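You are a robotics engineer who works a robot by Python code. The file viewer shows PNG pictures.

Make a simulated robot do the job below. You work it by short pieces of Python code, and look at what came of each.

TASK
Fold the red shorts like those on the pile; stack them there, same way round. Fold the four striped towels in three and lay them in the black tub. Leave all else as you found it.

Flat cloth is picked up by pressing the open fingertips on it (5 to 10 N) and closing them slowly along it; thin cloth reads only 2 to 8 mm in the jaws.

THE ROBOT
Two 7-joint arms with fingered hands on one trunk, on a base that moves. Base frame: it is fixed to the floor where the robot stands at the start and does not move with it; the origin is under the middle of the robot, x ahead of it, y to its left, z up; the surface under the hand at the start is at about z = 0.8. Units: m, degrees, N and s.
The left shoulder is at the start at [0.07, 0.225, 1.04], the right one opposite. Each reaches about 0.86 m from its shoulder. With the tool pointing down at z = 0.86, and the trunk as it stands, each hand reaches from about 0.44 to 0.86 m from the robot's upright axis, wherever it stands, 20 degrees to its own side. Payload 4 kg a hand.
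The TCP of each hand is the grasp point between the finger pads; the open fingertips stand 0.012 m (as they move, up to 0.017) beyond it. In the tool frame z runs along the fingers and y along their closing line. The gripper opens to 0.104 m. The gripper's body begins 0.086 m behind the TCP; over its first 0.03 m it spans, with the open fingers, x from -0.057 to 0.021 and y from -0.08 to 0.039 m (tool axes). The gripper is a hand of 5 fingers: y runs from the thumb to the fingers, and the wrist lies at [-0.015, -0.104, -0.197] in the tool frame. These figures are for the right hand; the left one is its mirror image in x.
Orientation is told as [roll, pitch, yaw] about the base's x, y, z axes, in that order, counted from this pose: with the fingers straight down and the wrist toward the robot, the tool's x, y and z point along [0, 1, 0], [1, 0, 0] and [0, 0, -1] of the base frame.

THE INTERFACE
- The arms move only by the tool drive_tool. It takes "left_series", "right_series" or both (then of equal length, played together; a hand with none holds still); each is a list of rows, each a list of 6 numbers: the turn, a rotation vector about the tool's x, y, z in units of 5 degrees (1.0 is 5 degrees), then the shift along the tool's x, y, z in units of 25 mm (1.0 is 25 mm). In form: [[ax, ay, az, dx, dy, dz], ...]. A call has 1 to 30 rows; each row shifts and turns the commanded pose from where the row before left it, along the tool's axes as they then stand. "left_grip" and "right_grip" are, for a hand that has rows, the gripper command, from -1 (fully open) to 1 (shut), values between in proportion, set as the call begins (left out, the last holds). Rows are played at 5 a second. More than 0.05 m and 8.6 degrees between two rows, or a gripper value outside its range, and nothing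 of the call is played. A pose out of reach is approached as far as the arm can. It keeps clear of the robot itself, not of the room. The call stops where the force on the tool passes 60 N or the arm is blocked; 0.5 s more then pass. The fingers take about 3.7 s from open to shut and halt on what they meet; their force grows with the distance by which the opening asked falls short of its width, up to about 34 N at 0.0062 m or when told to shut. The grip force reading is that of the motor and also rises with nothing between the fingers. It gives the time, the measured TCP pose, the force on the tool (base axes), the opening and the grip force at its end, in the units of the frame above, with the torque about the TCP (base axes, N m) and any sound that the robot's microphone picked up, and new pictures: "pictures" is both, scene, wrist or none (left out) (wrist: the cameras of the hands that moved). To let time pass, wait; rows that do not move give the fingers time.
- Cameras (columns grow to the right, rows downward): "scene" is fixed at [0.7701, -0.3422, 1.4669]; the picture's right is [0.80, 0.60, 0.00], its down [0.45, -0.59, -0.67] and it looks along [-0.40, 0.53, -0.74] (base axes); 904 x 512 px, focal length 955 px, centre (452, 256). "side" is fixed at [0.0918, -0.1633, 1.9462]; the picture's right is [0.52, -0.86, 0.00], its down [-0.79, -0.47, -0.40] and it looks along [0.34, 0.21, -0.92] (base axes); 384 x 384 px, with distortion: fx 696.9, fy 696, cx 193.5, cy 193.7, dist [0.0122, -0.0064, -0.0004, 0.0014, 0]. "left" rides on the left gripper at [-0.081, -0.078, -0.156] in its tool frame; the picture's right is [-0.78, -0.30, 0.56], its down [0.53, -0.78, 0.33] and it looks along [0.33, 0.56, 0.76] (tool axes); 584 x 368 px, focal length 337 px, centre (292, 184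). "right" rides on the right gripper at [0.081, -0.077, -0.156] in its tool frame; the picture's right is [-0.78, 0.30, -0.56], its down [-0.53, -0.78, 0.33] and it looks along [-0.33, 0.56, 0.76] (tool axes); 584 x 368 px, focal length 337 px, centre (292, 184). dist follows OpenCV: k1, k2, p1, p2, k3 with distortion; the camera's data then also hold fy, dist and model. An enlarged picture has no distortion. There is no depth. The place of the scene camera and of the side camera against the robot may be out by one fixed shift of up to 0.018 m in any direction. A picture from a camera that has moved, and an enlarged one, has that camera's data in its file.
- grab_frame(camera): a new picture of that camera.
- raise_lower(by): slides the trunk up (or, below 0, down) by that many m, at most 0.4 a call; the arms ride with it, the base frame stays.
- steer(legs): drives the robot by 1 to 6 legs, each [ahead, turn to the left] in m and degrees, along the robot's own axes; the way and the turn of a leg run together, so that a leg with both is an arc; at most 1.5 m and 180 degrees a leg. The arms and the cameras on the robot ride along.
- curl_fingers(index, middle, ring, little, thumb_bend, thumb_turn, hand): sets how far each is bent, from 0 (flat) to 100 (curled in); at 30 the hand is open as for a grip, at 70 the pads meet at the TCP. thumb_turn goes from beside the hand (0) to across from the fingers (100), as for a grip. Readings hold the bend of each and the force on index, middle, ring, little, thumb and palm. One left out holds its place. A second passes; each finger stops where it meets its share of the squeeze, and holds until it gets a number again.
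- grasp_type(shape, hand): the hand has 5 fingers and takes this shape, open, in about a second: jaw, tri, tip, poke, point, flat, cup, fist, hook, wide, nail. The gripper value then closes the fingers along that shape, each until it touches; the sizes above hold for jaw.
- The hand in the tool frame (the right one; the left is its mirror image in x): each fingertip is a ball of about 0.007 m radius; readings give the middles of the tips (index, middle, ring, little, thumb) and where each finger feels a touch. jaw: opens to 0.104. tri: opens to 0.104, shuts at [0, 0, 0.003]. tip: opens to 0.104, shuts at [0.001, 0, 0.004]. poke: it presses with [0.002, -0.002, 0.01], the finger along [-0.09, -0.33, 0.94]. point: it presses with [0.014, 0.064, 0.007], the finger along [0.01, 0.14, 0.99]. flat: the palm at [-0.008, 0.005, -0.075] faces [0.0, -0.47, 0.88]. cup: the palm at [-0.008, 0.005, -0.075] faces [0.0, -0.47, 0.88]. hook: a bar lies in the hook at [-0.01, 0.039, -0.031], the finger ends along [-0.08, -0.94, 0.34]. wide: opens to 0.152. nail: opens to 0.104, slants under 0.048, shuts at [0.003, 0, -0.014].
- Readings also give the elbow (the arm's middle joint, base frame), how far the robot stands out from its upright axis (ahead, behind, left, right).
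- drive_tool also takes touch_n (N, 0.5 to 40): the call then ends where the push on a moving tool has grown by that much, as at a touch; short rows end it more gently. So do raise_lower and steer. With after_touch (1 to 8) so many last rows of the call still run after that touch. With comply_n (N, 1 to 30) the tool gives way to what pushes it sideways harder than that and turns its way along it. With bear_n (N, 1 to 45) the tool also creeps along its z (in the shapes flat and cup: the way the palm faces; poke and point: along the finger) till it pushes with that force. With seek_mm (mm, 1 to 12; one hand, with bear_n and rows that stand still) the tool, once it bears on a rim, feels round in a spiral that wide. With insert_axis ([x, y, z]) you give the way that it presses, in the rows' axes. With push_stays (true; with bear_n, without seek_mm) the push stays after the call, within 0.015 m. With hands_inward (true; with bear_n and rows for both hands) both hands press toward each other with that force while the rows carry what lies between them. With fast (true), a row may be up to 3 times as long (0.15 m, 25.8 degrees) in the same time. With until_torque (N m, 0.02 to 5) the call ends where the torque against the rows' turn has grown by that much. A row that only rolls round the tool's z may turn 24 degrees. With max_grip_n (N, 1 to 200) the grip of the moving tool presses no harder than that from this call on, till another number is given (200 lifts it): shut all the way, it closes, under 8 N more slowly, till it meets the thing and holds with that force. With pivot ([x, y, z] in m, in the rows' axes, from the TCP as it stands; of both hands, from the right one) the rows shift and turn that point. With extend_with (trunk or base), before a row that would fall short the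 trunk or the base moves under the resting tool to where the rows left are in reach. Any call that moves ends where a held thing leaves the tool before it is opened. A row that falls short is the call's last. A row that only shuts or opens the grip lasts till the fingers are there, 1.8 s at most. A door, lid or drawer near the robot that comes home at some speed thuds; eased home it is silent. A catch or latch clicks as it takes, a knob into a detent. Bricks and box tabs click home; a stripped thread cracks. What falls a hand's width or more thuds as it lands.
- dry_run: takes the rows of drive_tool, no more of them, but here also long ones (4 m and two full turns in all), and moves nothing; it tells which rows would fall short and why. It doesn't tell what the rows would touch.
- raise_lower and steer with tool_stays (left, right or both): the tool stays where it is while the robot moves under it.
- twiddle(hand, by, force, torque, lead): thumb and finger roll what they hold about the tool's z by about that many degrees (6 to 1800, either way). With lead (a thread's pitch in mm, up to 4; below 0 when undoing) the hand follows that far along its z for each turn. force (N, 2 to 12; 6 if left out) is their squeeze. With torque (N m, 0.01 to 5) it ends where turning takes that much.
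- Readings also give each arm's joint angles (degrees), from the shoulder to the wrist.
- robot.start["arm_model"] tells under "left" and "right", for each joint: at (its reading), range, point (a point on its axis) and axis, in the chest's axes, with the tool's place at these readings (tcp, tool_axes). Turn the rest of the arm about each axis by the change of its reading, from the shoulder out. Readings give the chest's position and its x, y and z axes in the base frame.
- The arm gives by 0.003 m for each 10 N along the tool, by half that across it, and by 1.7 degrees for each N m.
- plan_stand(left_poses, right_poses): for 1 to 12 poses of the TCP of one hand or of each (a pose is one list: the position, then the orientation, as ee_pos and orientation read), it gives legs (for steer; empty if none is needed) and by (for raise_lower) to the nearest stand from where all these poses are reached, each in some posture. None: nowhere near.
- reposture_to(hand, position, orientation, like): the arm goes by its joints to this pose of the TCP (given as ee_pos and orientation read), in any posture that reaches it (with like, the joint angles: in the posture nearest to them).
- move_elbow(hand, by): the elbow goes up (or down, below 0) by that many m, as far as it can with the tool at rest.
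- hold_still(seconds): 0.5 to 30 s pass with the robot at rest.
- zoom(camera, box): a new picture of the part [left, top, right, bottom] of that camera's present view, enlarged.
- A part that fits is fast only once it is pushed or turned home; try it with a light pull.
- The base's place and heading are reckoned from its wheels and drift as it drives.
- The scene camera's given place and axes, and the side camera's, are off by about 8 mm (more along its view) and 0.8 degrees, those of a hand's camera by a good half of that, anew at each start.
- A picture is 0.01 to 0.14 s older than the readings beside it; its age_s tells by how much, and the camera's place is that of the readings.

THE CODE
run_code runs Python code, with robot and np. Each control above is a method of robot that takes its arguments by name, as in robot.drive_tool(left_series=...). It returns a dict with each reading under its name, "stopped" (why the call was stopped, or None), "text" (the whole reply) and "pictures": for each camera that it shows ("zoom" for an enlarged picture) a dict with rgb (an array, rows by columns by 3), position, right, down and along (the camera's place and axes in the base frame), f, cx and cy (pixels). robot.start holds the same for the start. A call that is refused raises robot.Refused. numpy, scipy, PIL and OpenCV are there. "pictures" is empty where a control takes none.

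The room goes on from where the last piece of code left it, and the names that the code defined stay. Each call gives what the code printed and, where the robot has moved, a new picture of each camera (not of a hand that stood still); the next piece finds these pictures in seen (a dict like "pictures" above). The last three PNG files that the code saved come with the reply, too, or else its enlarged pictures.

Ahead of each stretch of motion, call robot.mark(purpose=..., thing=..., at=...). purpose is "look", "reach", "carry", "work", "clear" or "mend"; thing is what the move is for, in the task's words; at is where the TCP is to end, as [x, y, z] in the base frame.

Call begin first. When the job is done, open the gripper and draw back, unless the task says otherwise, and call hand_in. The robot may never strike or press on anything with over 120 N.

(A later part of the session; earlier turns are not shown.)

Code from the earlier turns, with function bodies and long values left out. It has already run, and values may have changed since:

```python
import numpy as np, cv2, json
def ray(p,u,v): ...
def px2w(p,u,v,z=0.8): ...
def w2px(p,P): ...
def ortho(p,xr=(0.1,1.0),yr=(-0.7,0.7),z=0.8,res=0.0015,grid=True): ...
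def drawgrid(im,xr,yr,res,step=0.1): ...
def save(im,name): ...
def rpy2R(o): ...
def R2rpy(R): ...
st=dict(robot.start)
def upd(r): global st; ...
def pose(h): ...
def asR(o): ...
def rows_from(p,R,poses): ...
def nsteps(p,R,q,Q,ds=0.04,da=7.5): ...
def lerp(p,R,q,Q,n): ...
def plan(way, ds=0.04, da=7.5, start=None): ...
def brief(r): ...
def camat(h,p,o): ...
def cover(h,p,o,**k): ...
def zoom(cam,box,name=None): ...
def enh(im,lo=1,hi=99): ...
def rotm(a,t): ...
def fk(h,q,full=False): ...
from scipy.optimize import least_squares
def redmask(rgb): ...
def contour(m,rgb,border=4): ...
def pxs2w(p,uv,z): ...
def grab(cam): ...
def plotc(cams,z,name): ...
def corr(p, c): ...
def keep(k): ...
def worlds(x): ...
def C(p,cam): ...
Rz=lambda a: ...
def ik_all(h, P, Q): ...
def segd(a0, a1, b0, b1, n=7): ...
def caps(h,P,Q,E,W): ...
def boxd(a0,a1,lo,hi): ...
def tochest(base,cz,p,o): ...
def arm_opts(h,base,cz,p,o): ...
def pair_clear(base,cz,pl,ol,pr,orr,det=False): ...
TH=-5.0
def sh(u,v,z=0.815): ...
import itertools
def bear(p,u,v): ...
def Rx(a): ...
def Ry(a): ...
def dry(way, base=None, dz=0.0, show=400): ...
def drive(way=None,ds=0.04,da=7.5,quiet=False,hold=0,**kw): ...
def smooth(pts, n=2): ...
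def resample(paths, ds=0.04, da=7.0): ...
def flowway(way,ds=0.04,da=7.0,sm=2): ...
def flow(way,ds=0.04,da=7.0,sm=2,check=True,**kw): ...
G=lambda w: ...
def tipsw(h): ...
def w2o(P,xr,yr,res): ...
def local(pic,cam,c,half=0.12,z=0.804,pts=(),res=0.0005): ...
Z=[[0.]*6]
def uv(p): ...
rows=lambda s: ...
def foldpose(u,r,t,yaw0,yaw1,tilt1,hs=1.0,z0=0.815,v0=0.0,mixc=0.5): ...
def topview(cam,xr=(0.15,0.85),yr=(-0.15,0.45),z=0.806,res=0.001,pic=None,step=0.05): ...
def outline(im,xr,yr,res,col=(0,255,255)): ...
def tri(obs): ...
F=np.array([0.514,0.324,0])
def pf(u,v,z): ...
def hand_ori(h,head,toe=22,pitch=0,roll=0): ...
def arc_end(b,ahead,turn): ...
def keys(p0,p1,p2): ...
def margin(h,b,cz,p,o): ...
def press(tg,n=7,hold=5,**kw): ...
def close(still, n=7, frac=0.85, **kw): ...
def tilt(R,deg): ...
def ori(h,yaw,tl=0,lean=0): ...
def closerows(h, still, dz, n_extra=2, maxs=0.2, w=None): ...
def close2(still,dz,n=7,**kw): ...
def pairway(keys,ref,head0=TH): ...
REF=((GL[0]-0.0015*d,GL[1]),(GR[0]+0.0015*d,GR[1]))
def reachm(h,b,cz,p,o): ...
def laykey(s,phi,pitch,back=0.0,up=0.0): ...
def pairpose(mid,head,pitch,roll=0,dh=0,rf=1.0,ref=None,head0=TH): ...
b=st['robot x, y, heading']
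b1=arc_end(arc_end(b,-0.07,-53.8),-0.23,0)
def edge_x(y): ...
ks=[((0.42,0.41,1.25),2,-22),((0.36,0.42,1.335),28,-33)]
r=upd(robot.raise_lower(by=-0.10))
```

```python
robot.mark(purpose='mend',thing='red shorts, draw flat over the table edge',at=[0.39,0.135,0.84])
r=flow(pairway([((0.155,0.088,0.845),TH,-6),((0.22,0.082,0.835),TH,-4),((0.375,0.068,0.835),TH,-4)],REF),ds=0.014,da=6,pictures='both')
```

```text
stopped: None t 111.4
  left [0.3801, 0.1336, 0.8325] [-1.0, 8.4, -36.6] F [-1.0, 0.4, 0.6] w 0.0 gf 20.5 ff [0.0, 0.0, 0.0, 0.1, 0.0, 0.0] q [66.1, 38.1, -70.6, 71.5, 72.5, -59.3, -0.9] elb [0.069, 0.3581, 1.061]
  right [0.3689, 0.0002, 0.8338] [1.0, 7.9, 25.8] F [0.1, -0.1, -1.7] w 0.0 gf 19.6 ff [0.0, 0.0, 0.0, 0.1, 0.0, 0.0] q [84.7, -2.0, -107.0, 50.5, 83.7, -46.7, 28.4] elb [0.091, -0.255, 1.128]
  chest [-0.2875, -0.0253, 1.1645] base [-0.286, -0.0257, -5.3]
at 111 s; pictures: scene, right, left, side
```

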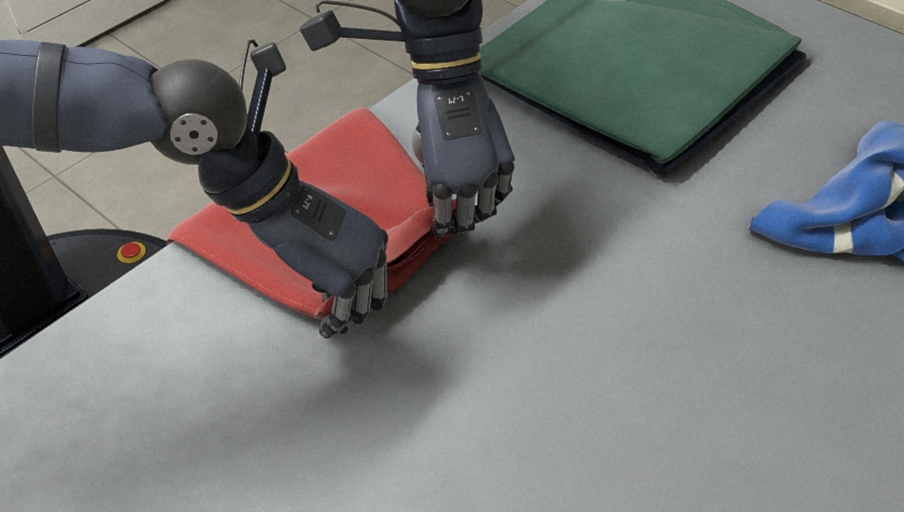

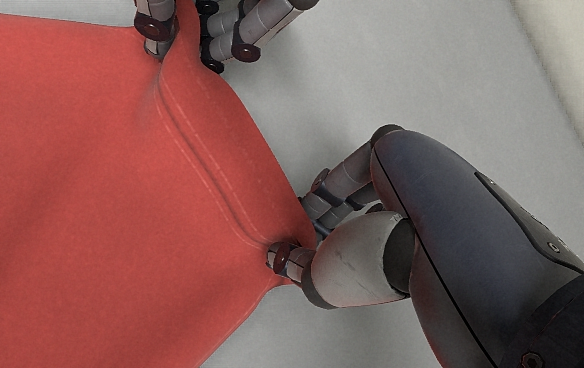

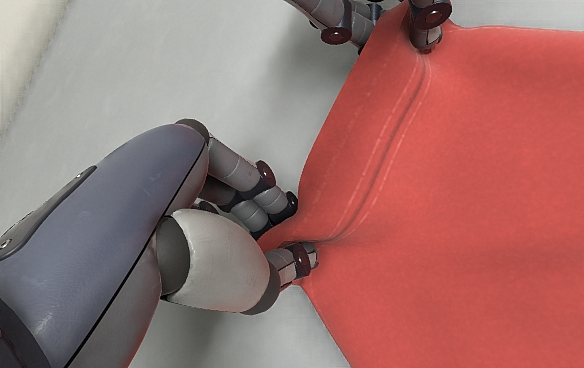

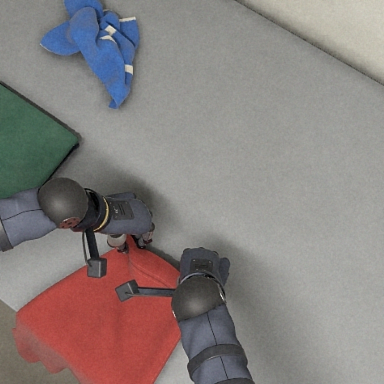

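```python
robot.mark(purpose='mend',thing='red shorts, draw flat over the table edge',at=[0.72,0.10,0.835])
r=upd(robot.steer(legs=[[0.34,0]])); brief(r)
save(np.hstack([topview(c,(0.15,0.85),(-0.2,0.4),0.808) for c in ('side','scene')]),'a.png')
```

```text
stopped: None t 113.6
  left [0.7286, 0.1023, 0.8305] [-1.0, 8.5, -36.7] F [1.5, -0.6, 0.1] w 0.0 gf 19.2 ff [0.1, 0.1, 0.0, 0.2, 0.1, 0.1] q [66.1, 38.1, -70.6, 71.6, 72.4, -59.2, -0.8] elb [0.415, 0.328, 1.061]
  right [0.7171, -0.0311, 0.8321] [1.1, 8.0, 25.6] F [2.8, -1.2, 0.2] w 0.0 gf 20.2 ff [0.0, 0.1, 0.0, 0.0, 0.0, 0.0] q [84.8, -1.9, -107.1, 50.7, 83.5, -46.7, 28.7] elb [0.436, -0.286, 1.129]
  chest [0.0617, -0.0555, 1.1645] base [0.0549, -0.0569, -5.2]
at 114 s; pictures: scene, right, left, side, a.png
```

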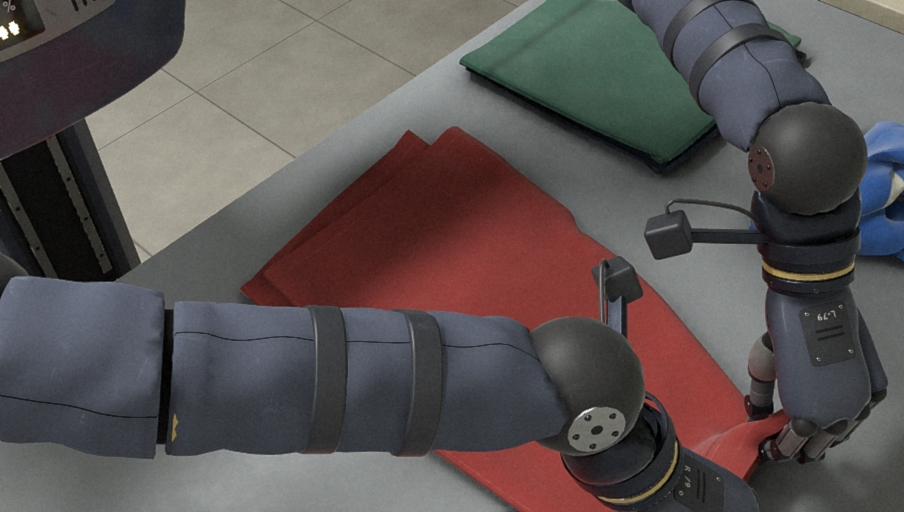

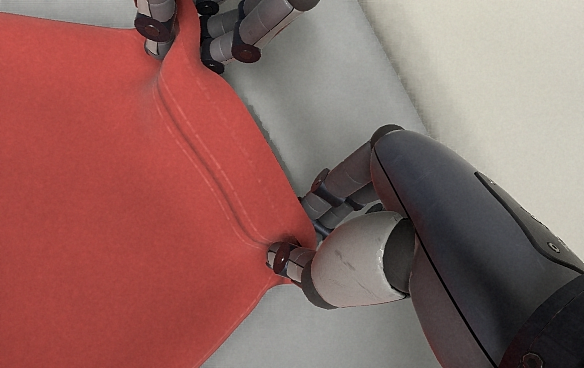

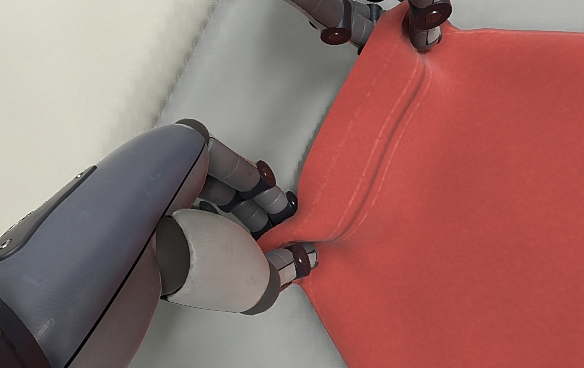

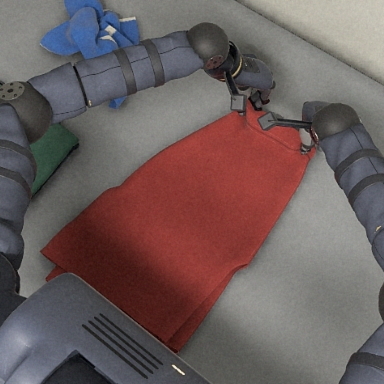

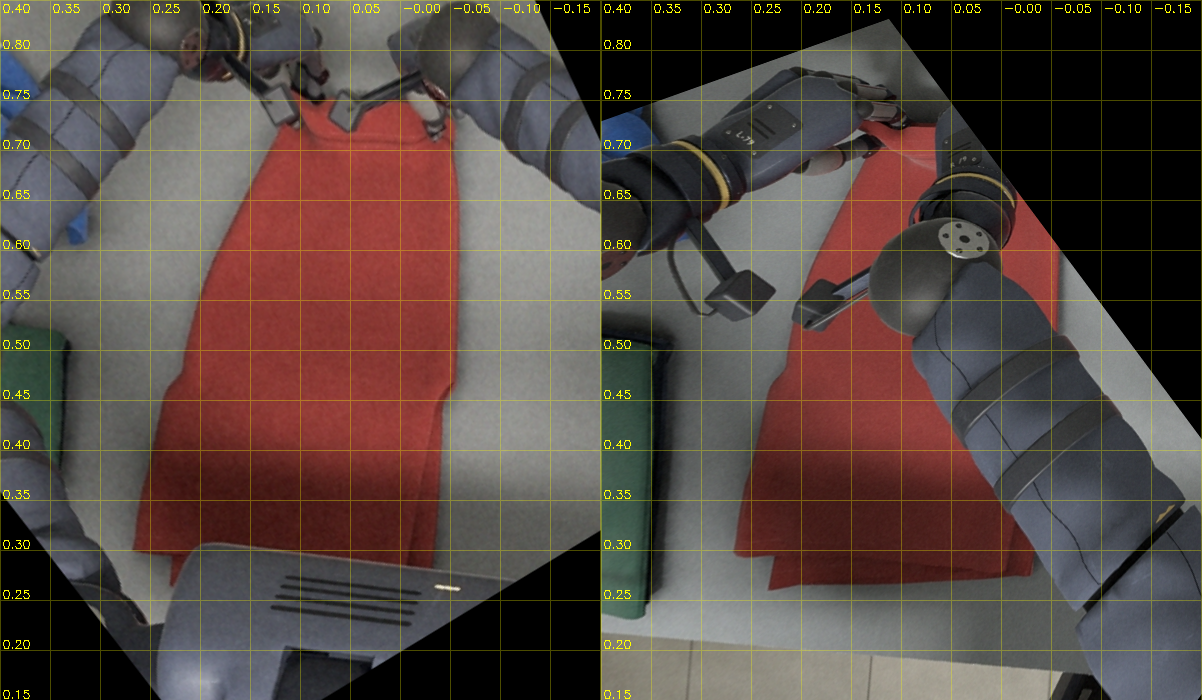

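```python
sc=C(grab('scene'),'scene'); 
pl,Rl=pose('left');pr,Rr=pose('right'); m0=(pl+pr)/2; print(m0)
b=st['robot x, y, heading']; b2=arc_end(b,-0.22,0); print(b2)
k1=[(m0+[0.03,-0.001,0.035],TH,-20),(m0+[0.01,-0.001,0.10],TH+1,-28),((0.625,0.030,1.00),TH+3,-32)]
k2=[((0.41,0.048,1.0),-1,-35),((0.33,0.036,0.93),2,-42),((0.275,0.032,0.85),3,-45),((0.21,0.032,0.87),3,-45)]
print(dry(pairway(k1,REF))); print(dry(pairway(k2,REF),b2))
for k in k2: print(round(margin('left',b2,1.165,*pairpose(*k,ref=REF)[0]),3),round(margin('right',b2,1.165,*pairpose(*k,ref=REF)[1]),3))
print(tipsw('left'),tipsw('right'))
im=grab('scene')['rgb'].copy()
for P in np.vstack([tipsw('left')]): cv2.circle(im,tuple(int(x) for x in w2px(sc,P)[0]),3,(0,255,255),-1)
save(cv2.resize(im[330:512,680:904],None,fx=4,fy=4,interpolation=cv2.INTER_CUBIC),'a.png')
```

```text
[0.723 0.036 0.831]
(np.float64(-0.16419456769551347), np.float64(-0.036960832356488366), -5.2)
every row is in reach
left hand would fall short: row 4 (row 4: joint 4 at its end (1 is at the shoulder); short by 0.051 m and 0.0 degrees; the last pose is in reach with the trunk moved by 0.05 m; with extend_with the robot looks for a place from which the rows are in reach)
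0.063 0.095
0.01 0.072
0.012 0.066
-1 0.026
[[0.733 0.091 0.825]
 [0.736 0.109 0.826]
 [0.745 0.124 0.83 ]
 [0.757 0.135 0.842]
 [0.721 0.102 0.829]] [[ 0.724 -0.024  0.825]
 [ 0.727 -0.039  0.827]
 [ 0.73  -0.056  0.831]
 [ 0.738 -0.068  0.842]
 [ 0.71  -0.032  0.83 ]]
at 114 s; pictures: scene, side, a.png
```

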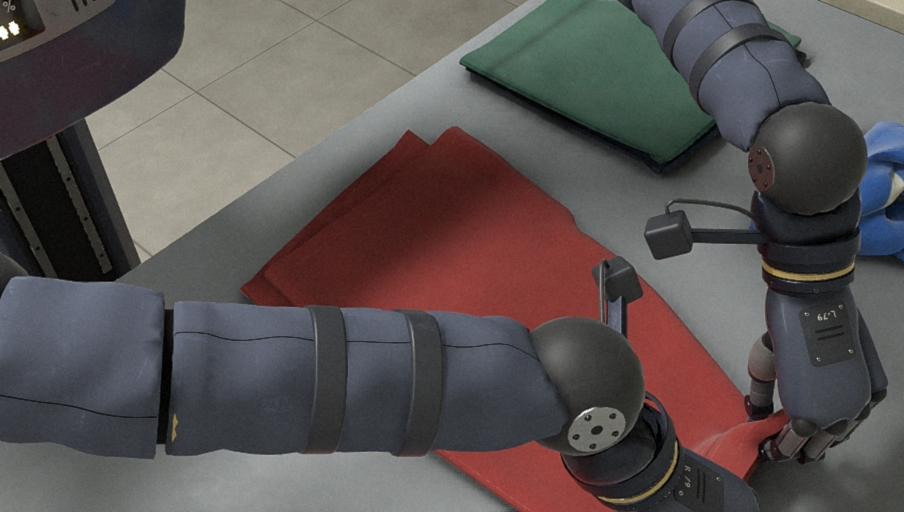

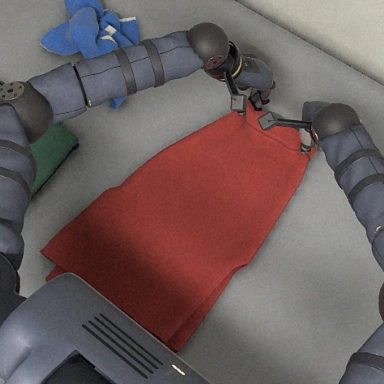

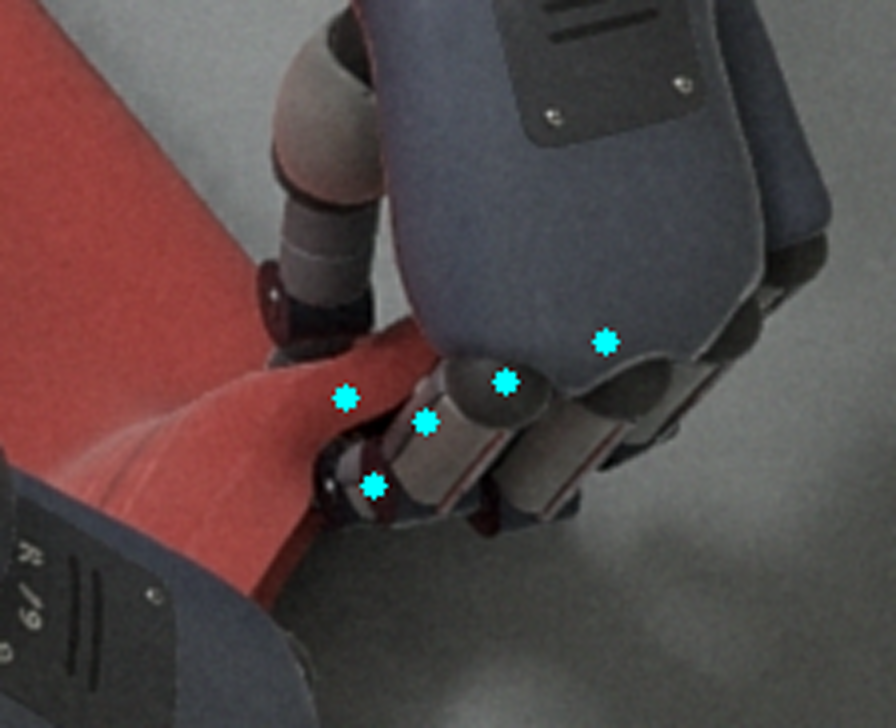

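```python
k1=[(m0+[0.035,-0.001,0.025],TH,-20),(m0+[0.015,-0.001,0.10],TH+1,-28),((0.645,0.022,0.995),TH+3,-32)]
robot.mark(purpose='work',thing='red shorts, fold waist over legs',at=[0.275,0.10,0.85])
r=flow(pairway(k1,REF),ds=0.022,da=6,pictures='scene')
r=upd(robot.steer(legs=[[-0.25,0]])); brief(r)
save(np.hstack([topview(c,(0.15,0.7),(-0.2,0.4),0.808) for c in ('side','scene')]),'a.png')
```

```text
stopped: None t 117.2
  left [0.6451, 0.0887, 0.9967] [14.1, -16.2, -34.5] F [-0.5, -0.7, -1.7] w 0.0 gf 20.2 ff [0.0, 0.1, 0.1, 0.1, 0.0, 0.0] q [66.0, 57.8, -63.0, 121.0, 42.6, -62.7, 33.3] elb [0.35, 0.415, 1.094]
  right [0.6394, -0.0445, 0.9975] [-13.5, -16.3, 30.0] F [0.0, 1.6, -1.6] w 0.0 gf 19.4 ff [0.0, 0.0, 0.0, 0.0, 0.1, 0.0] q [106.8, 14.9, -110.1, 103.8, 43.1, -56.8, 74.3] elb [0.412, -0.381, 1.251]
  chest [0.0585, -0.0551, 1.1638] base [0.0545, -0.0568, -5.2]
stopped: None t 119.5
  left [0.3926, 0.1125, 0.9979] [14.0, -16.1, -34.4] F [0.2, -0.4, -0.7] w 0.0 gf 19.7 ff [0.0, 0.0, 0.0, 0.0, 0.1, 0.0] q [66.1, 57.8, -62.9, 121.0, 43.0, -62.8, 33.1] elb [0.099, 0.438, 1.095]
  right [0.3871, -0.0216, 0.998] [-13.6, -16.4, 30.0] F [0.6, 2.3, -1.3] w 0.0 gf 19.9 ff [0.1, 0.0, 0.1, 0.0, 0.0, 0.0] q [106.7, 15.0, -110.2, 103.9, 43.0, -56.8, 74.4] elb [0.161, -0.358, 1.25]
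  chest [-0.1937, -0.0321, 1.1638] base [-0.1908, -0.0284, -5.1]
at 120 s; pictures: scene, right, left, side, a.png
```

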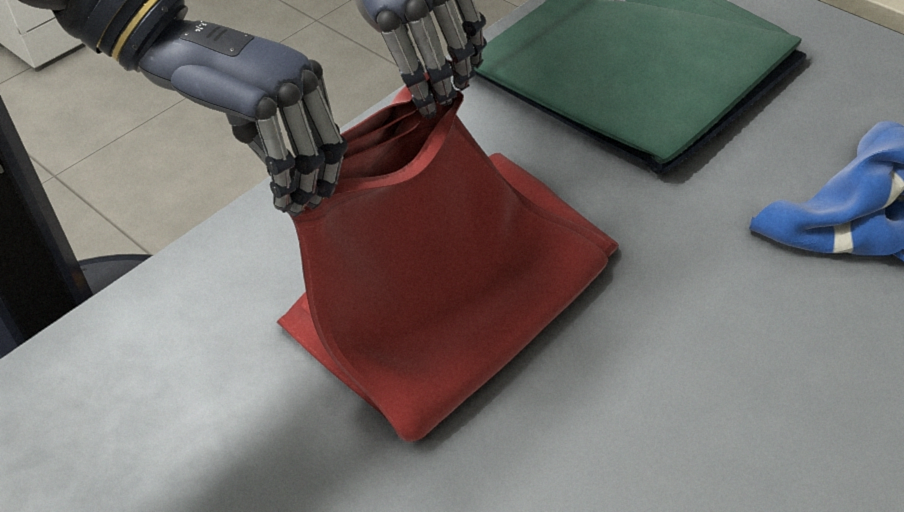

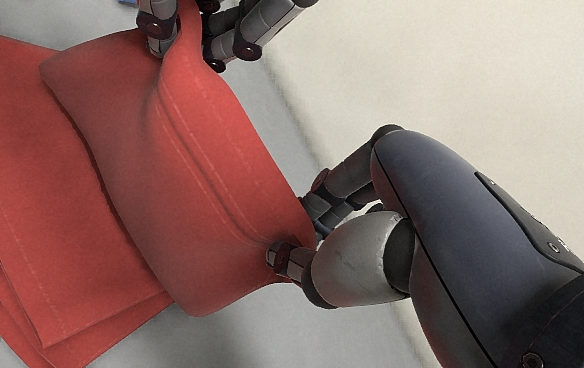

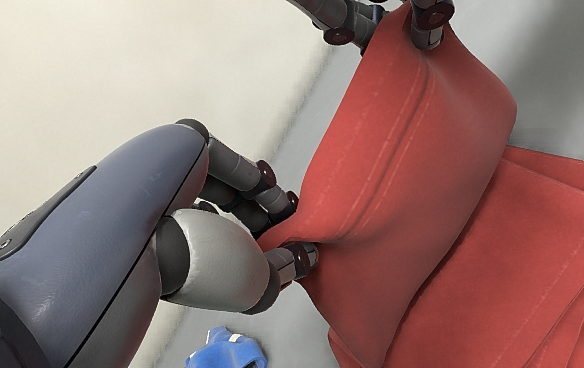

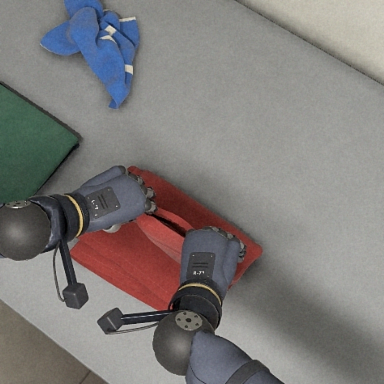

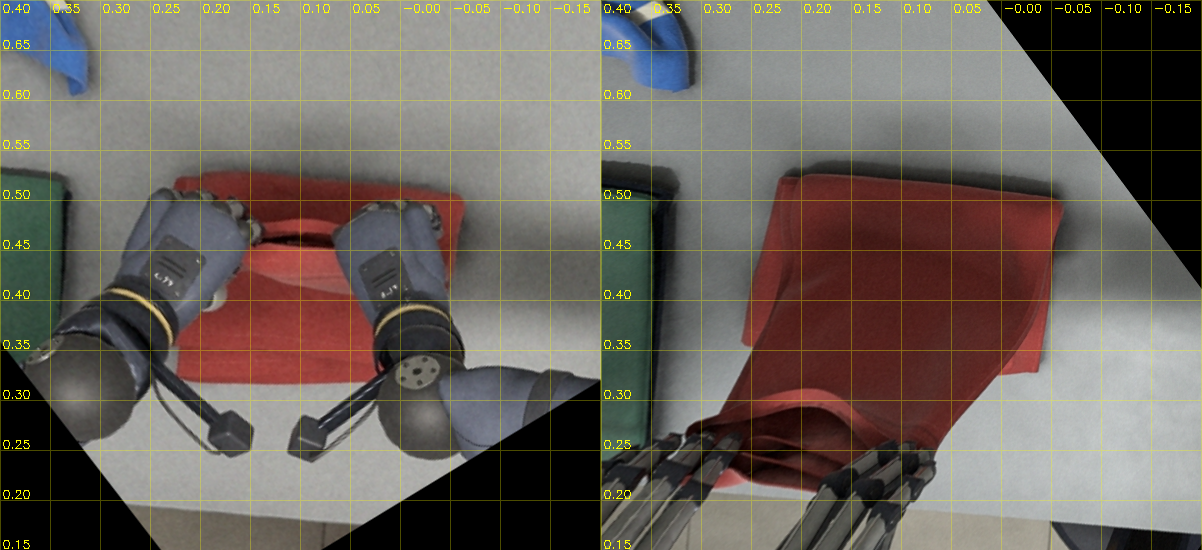

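```python
xr,yr=(0.2,0.6),(-0.15,0.35)
save(np.vstack([np.hstack([topview(c,xr,yr,0.806,0.0008,pic=seen[c]) for c in cc]) for cc in (('left','right'),('side','scene'))]),'a.png')
```

```text
at 120 s; pictures: a.png
```

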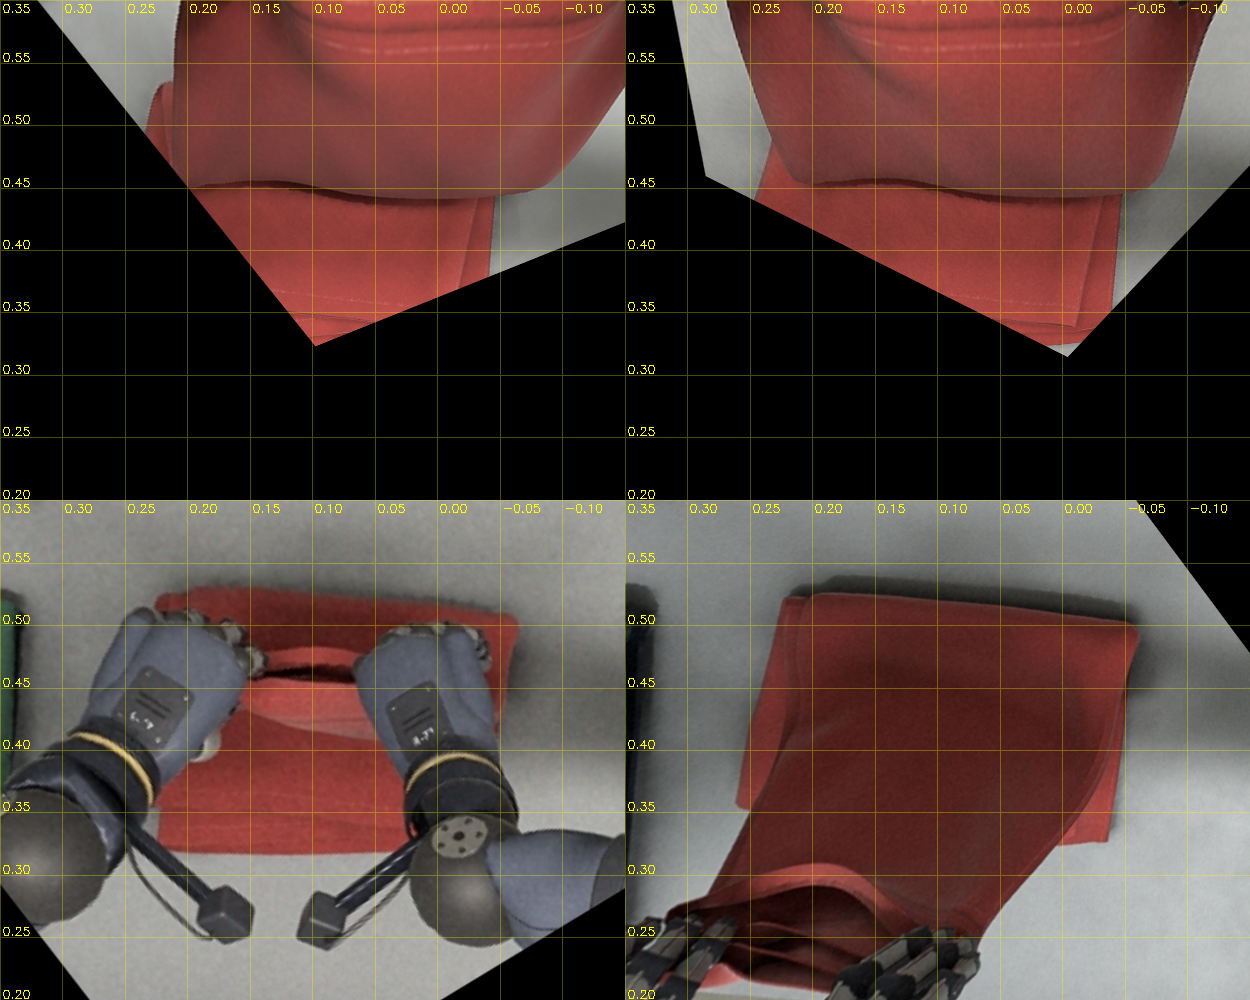

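```python
k2=[((0.335,0.040,0.925),-1,-40),((0.276,0.037,0.848),-1,-45)]
robot.mark(purpose='work',thing='red shorts, fold waist over legs',at=pairpose(*k2[-1],ref=REF)[0][0].tolist())
r=flow(pairway(k2,REF),ds=0.016,da=6,pictures='both')
xr,yr=(0.15,0.6),(-0.15,0.35)
save(np.hstack([topview(c,xr,yr,0.815,0.0008) for c in ('side','scene')]),'a.png')
```

```text
stopped: None t 123.0
  left [0.2778, 0.1037, 0.8476] [21.4, -26.5, -36.2] F [-1.3, 0.0, -0.1] w 0.0 gf 19.8 ff [0.0, 0.1, 0.1, 0.0, 0.1, 0.0] q [29.6, 61.4, -71.1, 135.3, -20.4, -59.2, 61.7] elb [0.014, 0.457, 1.015]
  right [0.2753, -0.0293, 0.8477] [-21.1, -27.0, 34.0] F [1.9, 1.7, -1.0] w 0.0 gf 19.8 ff [0.1, 0.1, 0.0, 0.0, 0.1, 0.1] q [81.9, 13.2, -122.7, 119.7, -3.6, -83.6, 94.0] elb [0.17, -0.35, 1.107]
  chest [-0.1925, -0.032, 1.1639] base [-0.1908, -0.0284, -5.1]
at 123 s; pictures: scene, right, left, side, a.png
```

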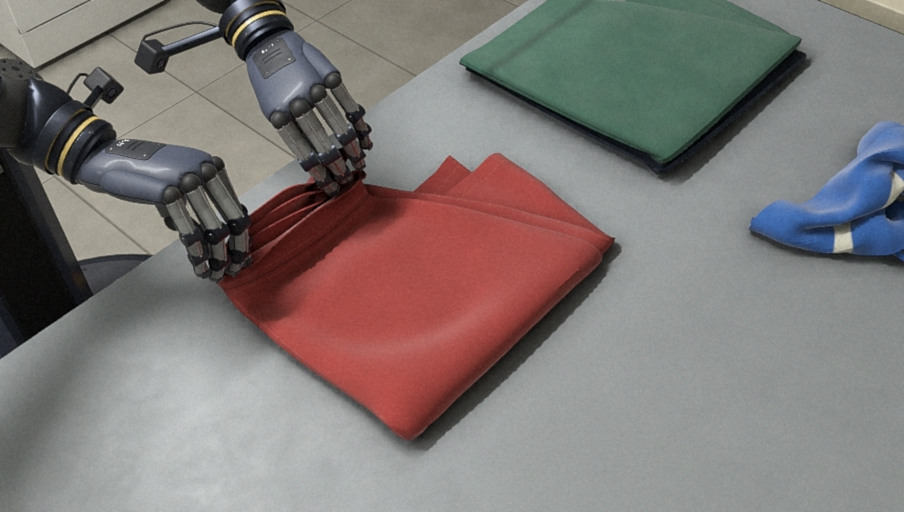

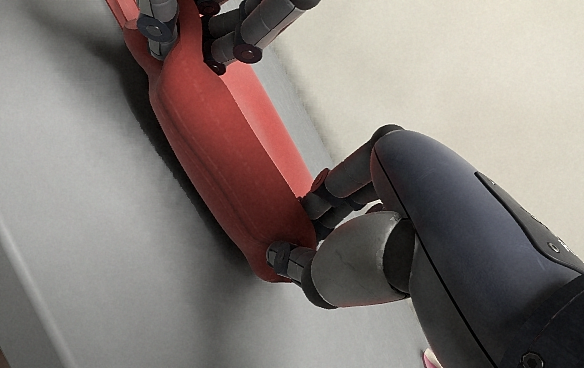

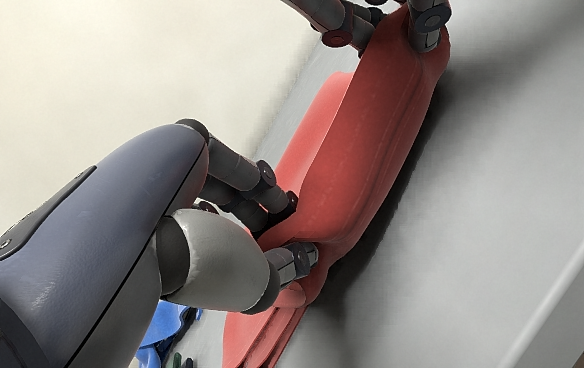

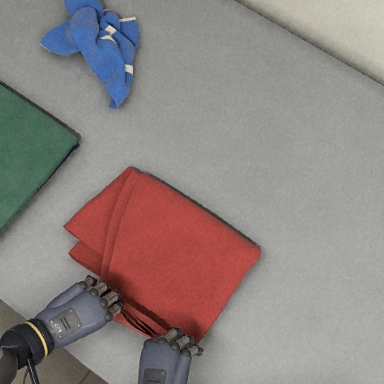

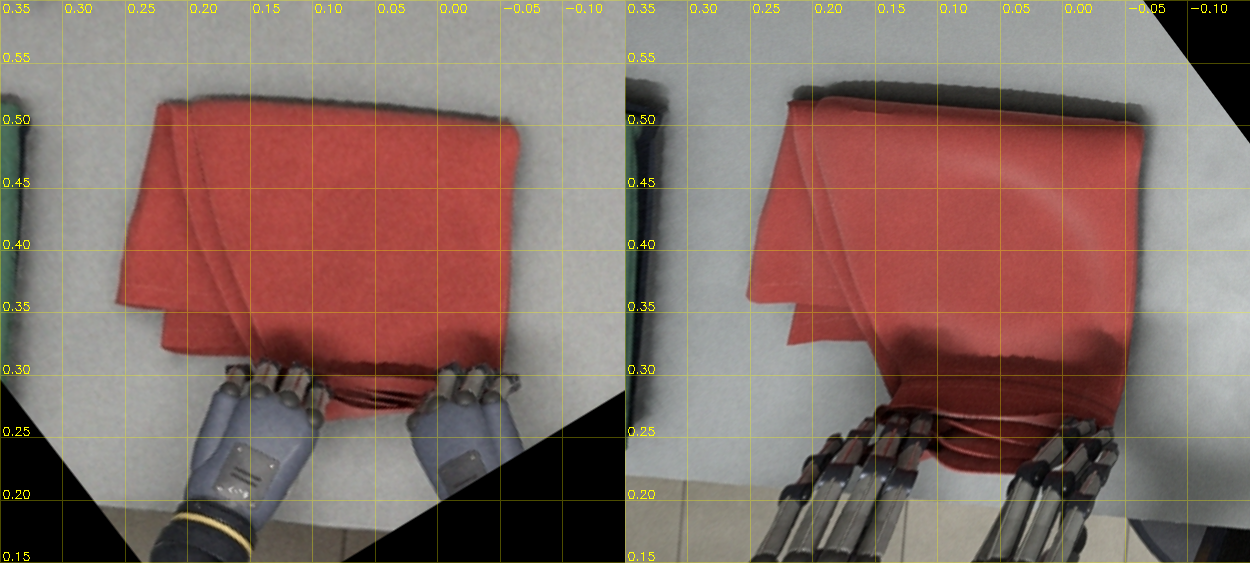

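```python
ka=[((0.272,0.037,0.830),-1,-43)]
kb=[((0.235,0.037,0.826),-1,-32),((0.205,0.037,0.832),-1,-22),((0.215,0.037,0.92),-1,-15)]
print(dry(pairway(ka+kb,REF)))
robot.mark(purpose='clear',thing='red shorts',at=pairpose(*kb[-1],ref=REF)[0][0].tolist())
r=flow(pairway(ka,REF),ds=0.012,da=6,quiet=True)
r=upd(robot.drive_tool(left_series=Z*4,right_series=Z*4,left_grip=G(0.03),right_grip=G(0.03)))
r=flow(pairway(kb,REF),ds=0.016,da=6,sm=1,pictures='both')
save(np.hstack([topview(c,xr,yr,0.815,0.0008) for c in ('side','scene')]),'a.png')
```

```text
left hand would fall short: row 4 (row 4: joint 4 at its end (1 is at the shoulder); short by 0.064 m and 5.0 degrees; the last pose is in reach with the trunk moved by 0.05 m; with extend_with the robot looks for a place from which the rows are in reach)
Traceback (most recent call last):
  File "code63", line 8, in <module>
    r=flow(pairway(kb,REF),ds=0.016,da=6,sm=1,pictures='both')
  File "code17", line 43, in flow
    if 'every row is in reach' not in t: raise RuntimeError('not moved: '+t)
                                         ^^^^^^^^^^^^^^^^^^^^^^^^^^^^^^^^^^^
RuntimeError: not moved: left hand would fall short: row 7, 8, 10 (row 7: joint 4 at its end (1 is at the shoulder); short by 0.015 m and 1.0 degrees; the last pose is in reach with the trunk moved by 0.05 m; with extend_with the robot looks for a place from which the rows are in reach)
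at 125 s; pictures: scene, right, left, side
```

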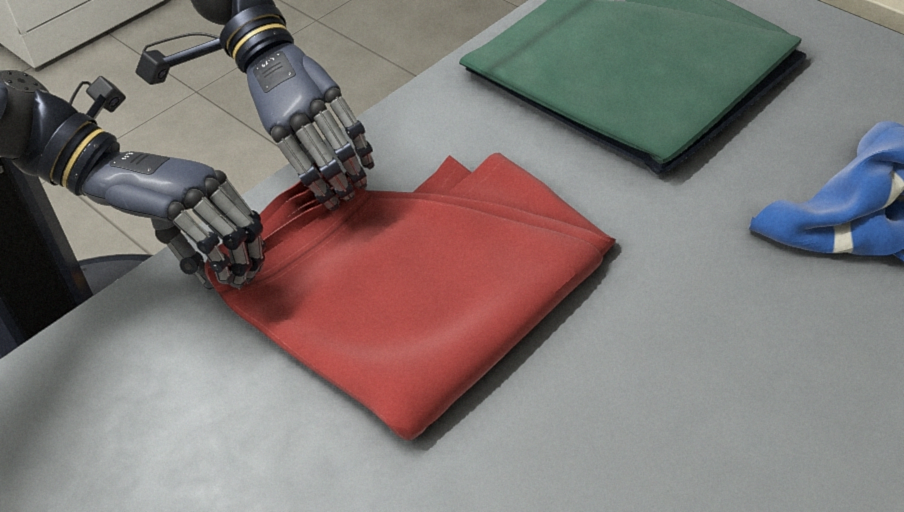

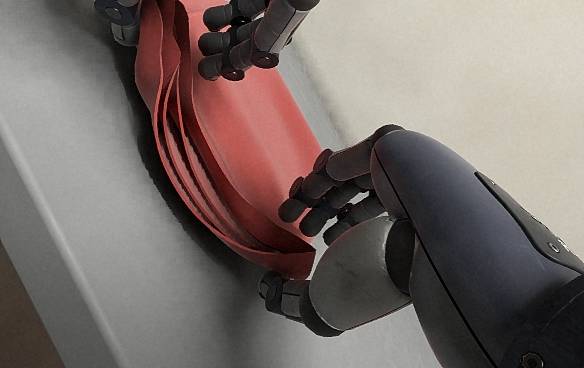

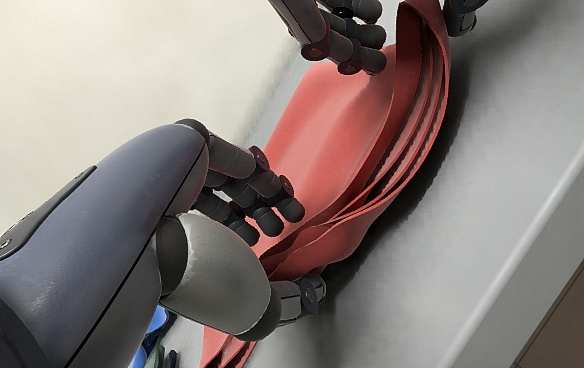

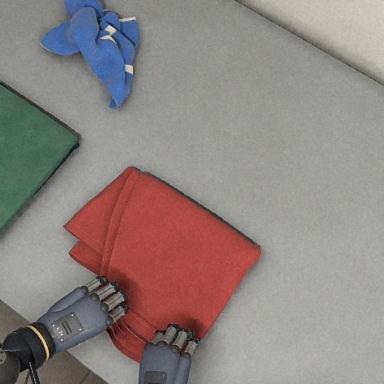

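```python
kb=[((0.237,0.037,0.825),-1,-30),((0.213,0.037,0.828),-1,-16),((0.222,0.037,0.865),-1,-6),((0.29,0.037,0.91),-1,-5)]
robot.mark(purpose='clear',thing='red shorts',at=pairpose(*kb[-1],ref=REF)[0][0].tolist())
r=flow(pairway(kb,REF),ds=0.018,da=6,sm=1,pictures='both')
save(np.hstack([topview(c,xr,yr,0.815,0.0008) for c in ('side','scene')]),'a.png')
save(enh(zoom('scene',[170,130,650,460])['rgb']),'b.png')
```

```text
stopped: None t 128.3
  left [0.2916, 0.1038, 0.9097] [-0.3, 7.3, -32.2] F [0.0, -0.3, 0.2] w 0.0302 gf 0.1 ff [0.1, 0.0, 0.1, 0.1, 0.1, 0.0] q [58.8, 56.3, -62.7, 123.1, 59.4, -74.9, 35.5] elb [0.095, 0.433, 1.072]
  right [0.2897, -0.03, 0.9098] [0.7, 6.9, 29.8] F [0.8, -2.1, -0.4] w 0.0312 gf 0.1 ff [0.0, 0.0, 0.1, 0.0, 0.1, 0.1] q [95.7, 18.9, -105.0, 106.5, 64.5, -58.7, 62.8] elb [0.165, -0.38, 1.193]
  chest [-0.1926, -0.0321, 1.1668] base [-0.1908, -0.0284, -5.1]
at 128 s; pictures: scene, right, left, side, a.png, b.png
```

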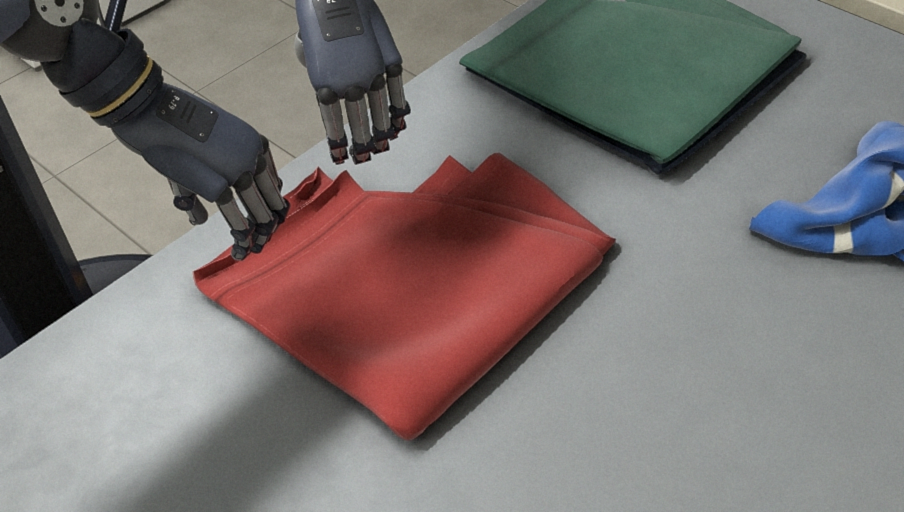

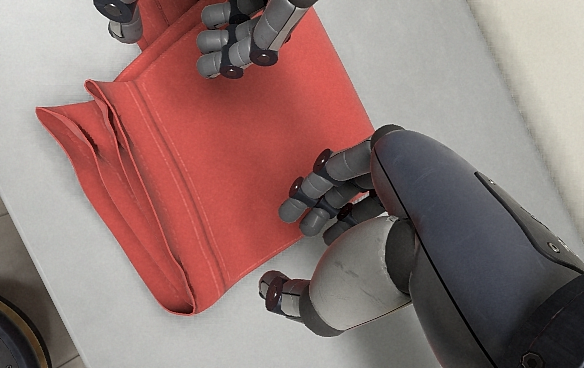

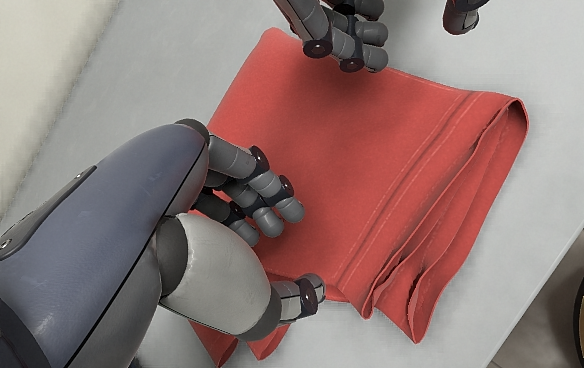

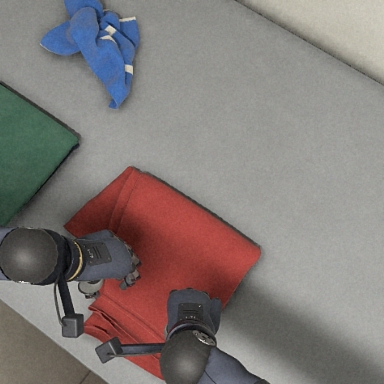

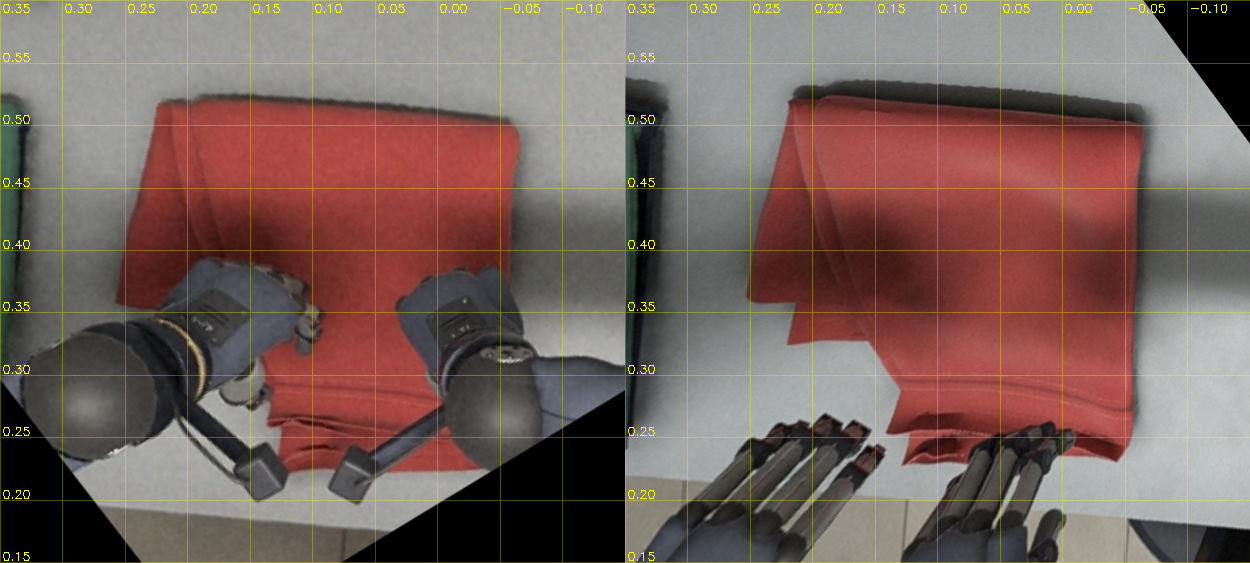

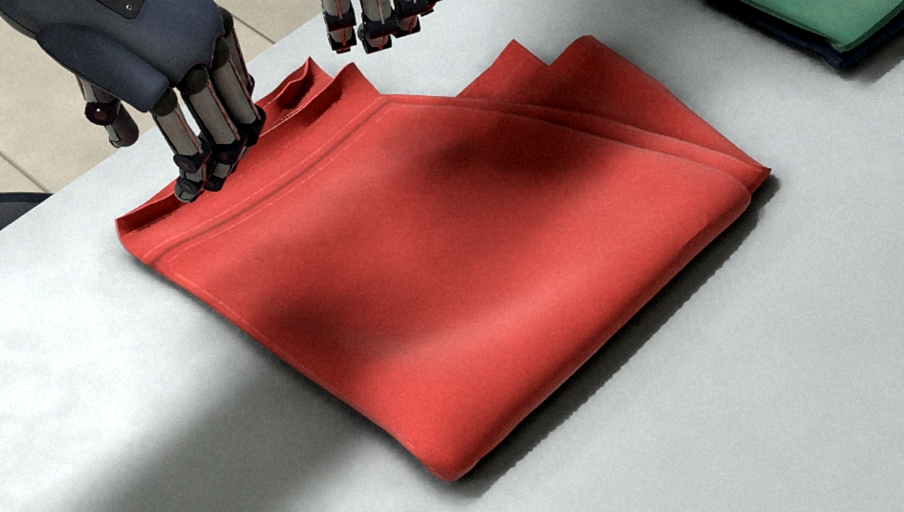

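```python
HD=-4.0
gl=(np.array([0.497,0.160,0.82]),ori('left',HD-12,14,3)); gr=(np.array([0.484,-0.028,0.82]),ori('right',HD+12,14,3))
REF2=(gl,gr); shift=F[:2]-np.array([0.503,-0.063]); print(shift); m2=(gl[0]+gr[0])/2; mt=m2+[*shift,0.03]
ks=[(m2,HD,0),(m2,HD,8),(m2+[-0.1,0,0.31],HD,-25),(mt+[-0.24,0.017,0.27],HD,-28),(mt+[0.015,0,0.01],HD,0),(mt+[0.05,0,0.03],HD,0)]
KP=[pairpose(*k,ref=REF2,head0=HD) for k in ks]
res_=[]
for bx,by,th in itertools.product(np.arange(-0.16,0.06,0.03),np.arange(0.0,0.3,0.04),range(0,45,6)):
    b=(bx,by,th)
    m=[min(margin('left',b,1.167,*L),margin('right',b,1.167,*R_),reachm('left',b,1.167,*L),reachm('right',b,1.167,*R_)) for L,R_ in KP]
    res_.append((round(min(m),3),np.round(b,2).tolist(),np.round(m,3)))
res_.sort(key=lambda r:-r[0])
for r_ in res_[:8]: print(r_)
for lim in (0.17,0.13,0.09): print([q for q in res_ if q[1][1]<=lim][0])
```

```text
[0.011 0.387]
(np.float64(0.024), [-0.1, 0.2, 6.0], array([0.063, 0.037, 0.037, 0.03 , 0.049, 0.024]))
(0.018, [-0.07, 0.2, 6.0], array([0.068, 0.062, 0.019, 0.018, 0.063, 0.048]))
(0.016, [-0.07, 0.16, 6.0], array([0.08 , 0.074, 0.018, 0.016, 0.048, 0.024]))
(np.float64(0.014), [-0.1, 0.2, 12.0], array([0.041, 0.014, 0.025, 0.039, 0.052, 0.021]))
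(0.014, [-0.1, 0.24, 6.0], array([0.047, 0.02 , 0.042, 0.014, 0.072, 0.045]))
(0.012, [-0.07, 0.2, 0.0], array([0.084, 0.079, 0.032, 0.012, 0.043, 0.025]))
(0.011, [-0.07, 0.24, 12.0], array([0.033, 0.015, 0.016, 0.011, 0.09 , 0.059]))
(np.float64(0.01), [-0.1, 0.16, 12.0], array([0.056, 0.028, 0.022, 0.03 , 0.04 , 0.01 ]))
(0.016, [-0.07, 0.16, 6.0], array([0.08 , 0.074, 0.018, 0.016, 0.048, 0.024]))
(0.007, [-0.07, 0.12, 12.0], array([0.075, 0.068, 0.007, 0.014, 0.044, 0.022]))
(-1, [-0.16, 0.0, 0.0], array([ 0.071,  0.044,  0.1  , -1.   , -1.   , -1.   ]))
at 128 s; pictures: none, as the robot has not moved
```

```python
b=st['robot x, y, heading']
def mm(b,KP,cz=1.167): return [min(margin('left',b,cz,*L),margin('right',b,cz,*R_),reachm('left',b,cz,*L),reachm('right',b,cz,*R_)) for L,R_ in KP]
res_=[]
for a1,t1 in itertools.product([0.08,0.12,0.16],[10,20,30,40]):
    bb=arc_end(b,a1,t1); m1=mm(bb,KP[:3])
    if min(m1)<0.015: continue
    for a2,t2 in itertools.product([0.0,0.05,0.10,0.15],[-10,0,10,20,30]):
        bc=arc_end(bb,a2,t2); m=mm(bc,KP[3:]); res_.append((round(min(m1+m),3),(a1,t1,a2,t2),np.round(bc,2),np.round(m1+m,3)))
res_.sort(key=lambda r:-r[0])
for r_ in res_[:8]: print(r_)
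```

```text
(-0.006, (0.16, 20, 0.15, 30), array([ 0.1 ,  0.06, 44.9 ]), array([ 0.104,  0.098,  0.016, -0.006,  0.044,  0.017]))
(-1, (0.08, 10, 0.0, -10), array([-0.11, -0.03, -5.1 ]), array([ 0.101,  0.078,  0.079, -1.   , -1.   , -1.   ]))
(-1, (0.08, 10, 0.0, 0), array([-0.11, -0.03,  4.9 ]), array([ 0.101,  0.078,  0.079, -1.   , -1.   , -1.   ]))
(-1, (0.08, 10, 0.0, 10), array([-0.11, -0.03, 14.9 ]), array([ 0.101,  0.078,  0.079, -1.   , -1.   , -1.   ]))
(-1, (0.08, 10, 0.0, 20), array([-0.11, -0.03, 24.9 ]), array([ 0.101,  0.078,  0.079, -1.   , -1.   , -1.   ]))
(-1, (0.08, 10, 0.0, 30), array([-0.11, -0.03, 34.9 ]), array([ 0.101,  0.078,  0.079,  0.027, -1.   , -1.   ]))
(-1, (0.08, 10, 0.05, -10), array([-0.06, -0.03, -5.1 ]), array([ 0.101,  0.078,  0.079, -1.   , -1.   , -1.   ]))
(-1, (0.08, 10, 0.05, 0), array([-0.06, -0.02,  4.9 ]), array([ 0.101,  0.078,  0.079, -1.   , -1.   , -1.   ]))
at 128 s; pictures: none, as the robot has not moved
```

```python
def ends(b,legs):
    for a,t in legs: b=arc_end(b,a,t)
    return b
def scurve(b,goal,r=0.04,sign=1):
    # turn arc, straight, turn arc
    def legs(x): return [[sign*abs(np.radians(x[0]))*r,x[0]],[x[1],0],[sign*abs(np.radians(goal[2]-b[2]-x[0]))*r,goal[2]-b[2]-x[0]]]
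    d=np.array(goal[:2])-b[:2]; a=np.degrees(np.arctan2(sign*d[1],sign*d[0]))-b[2]; a=(a+180)%360-180
    s=least_squares(lambda x:np.array(ends(b,legs(x))[:2])-goal[:2],[a,sign*np.linalg.norm(d)])
    return [[round(float(a),3),round(float(t),1)] for a,t in legs(s.x)]
legs=scurve(st['robot x, y, heading'],(-0.09,0.195,6)); print(legs,ends(st['robot x, y, heading'],legs))
robot.mark(purpose='reach',thing='folded red shorts',at=[0.497,0.16,0.86])
r=upd(robot.steer(legs=legs)); brief(r)
```

```text
[[0.061, 86.9], [0.157, 0.0], [0.053, -75.8]] (np.float64(-0.08955954120311957), np.float64(0.19544663735472745), 6.000000000000014)
stopped: None t 136.8
  left [0.3521, 0.4319, 0.9099] [-0.8, 7.4, -20.0] F [0.9, 1.0, -0.6] w 0.0302 gf 0.0 ff [0.1, 0.0, 0.1, 0.0, 0.1, 0.0] q [58.7, 56.2, -62.5, 122.9, 59.9, -74.8, 35.4] elb [0.091, 0.713, 1.072]
  right [0.3782, 0.3016, 0.91] [0.7, 6.9, 42.0] F [-0.2, -0.7, -1.9] w 0.0312 gf 0.0 ff [0.1, 0.0, 0.0, 0.0, 0.0, 0.1] q [95.5, 18.9, -104.8, 106.6, 64.5, -58.8, 62.7] elb [0.331, -0.067, 1.193]
  chest [-0.0922, 0.1975, 1.1668] base [-0.0929, 0.1951, 6.9]
at 137 s; pictures: scene, right, left, side
```

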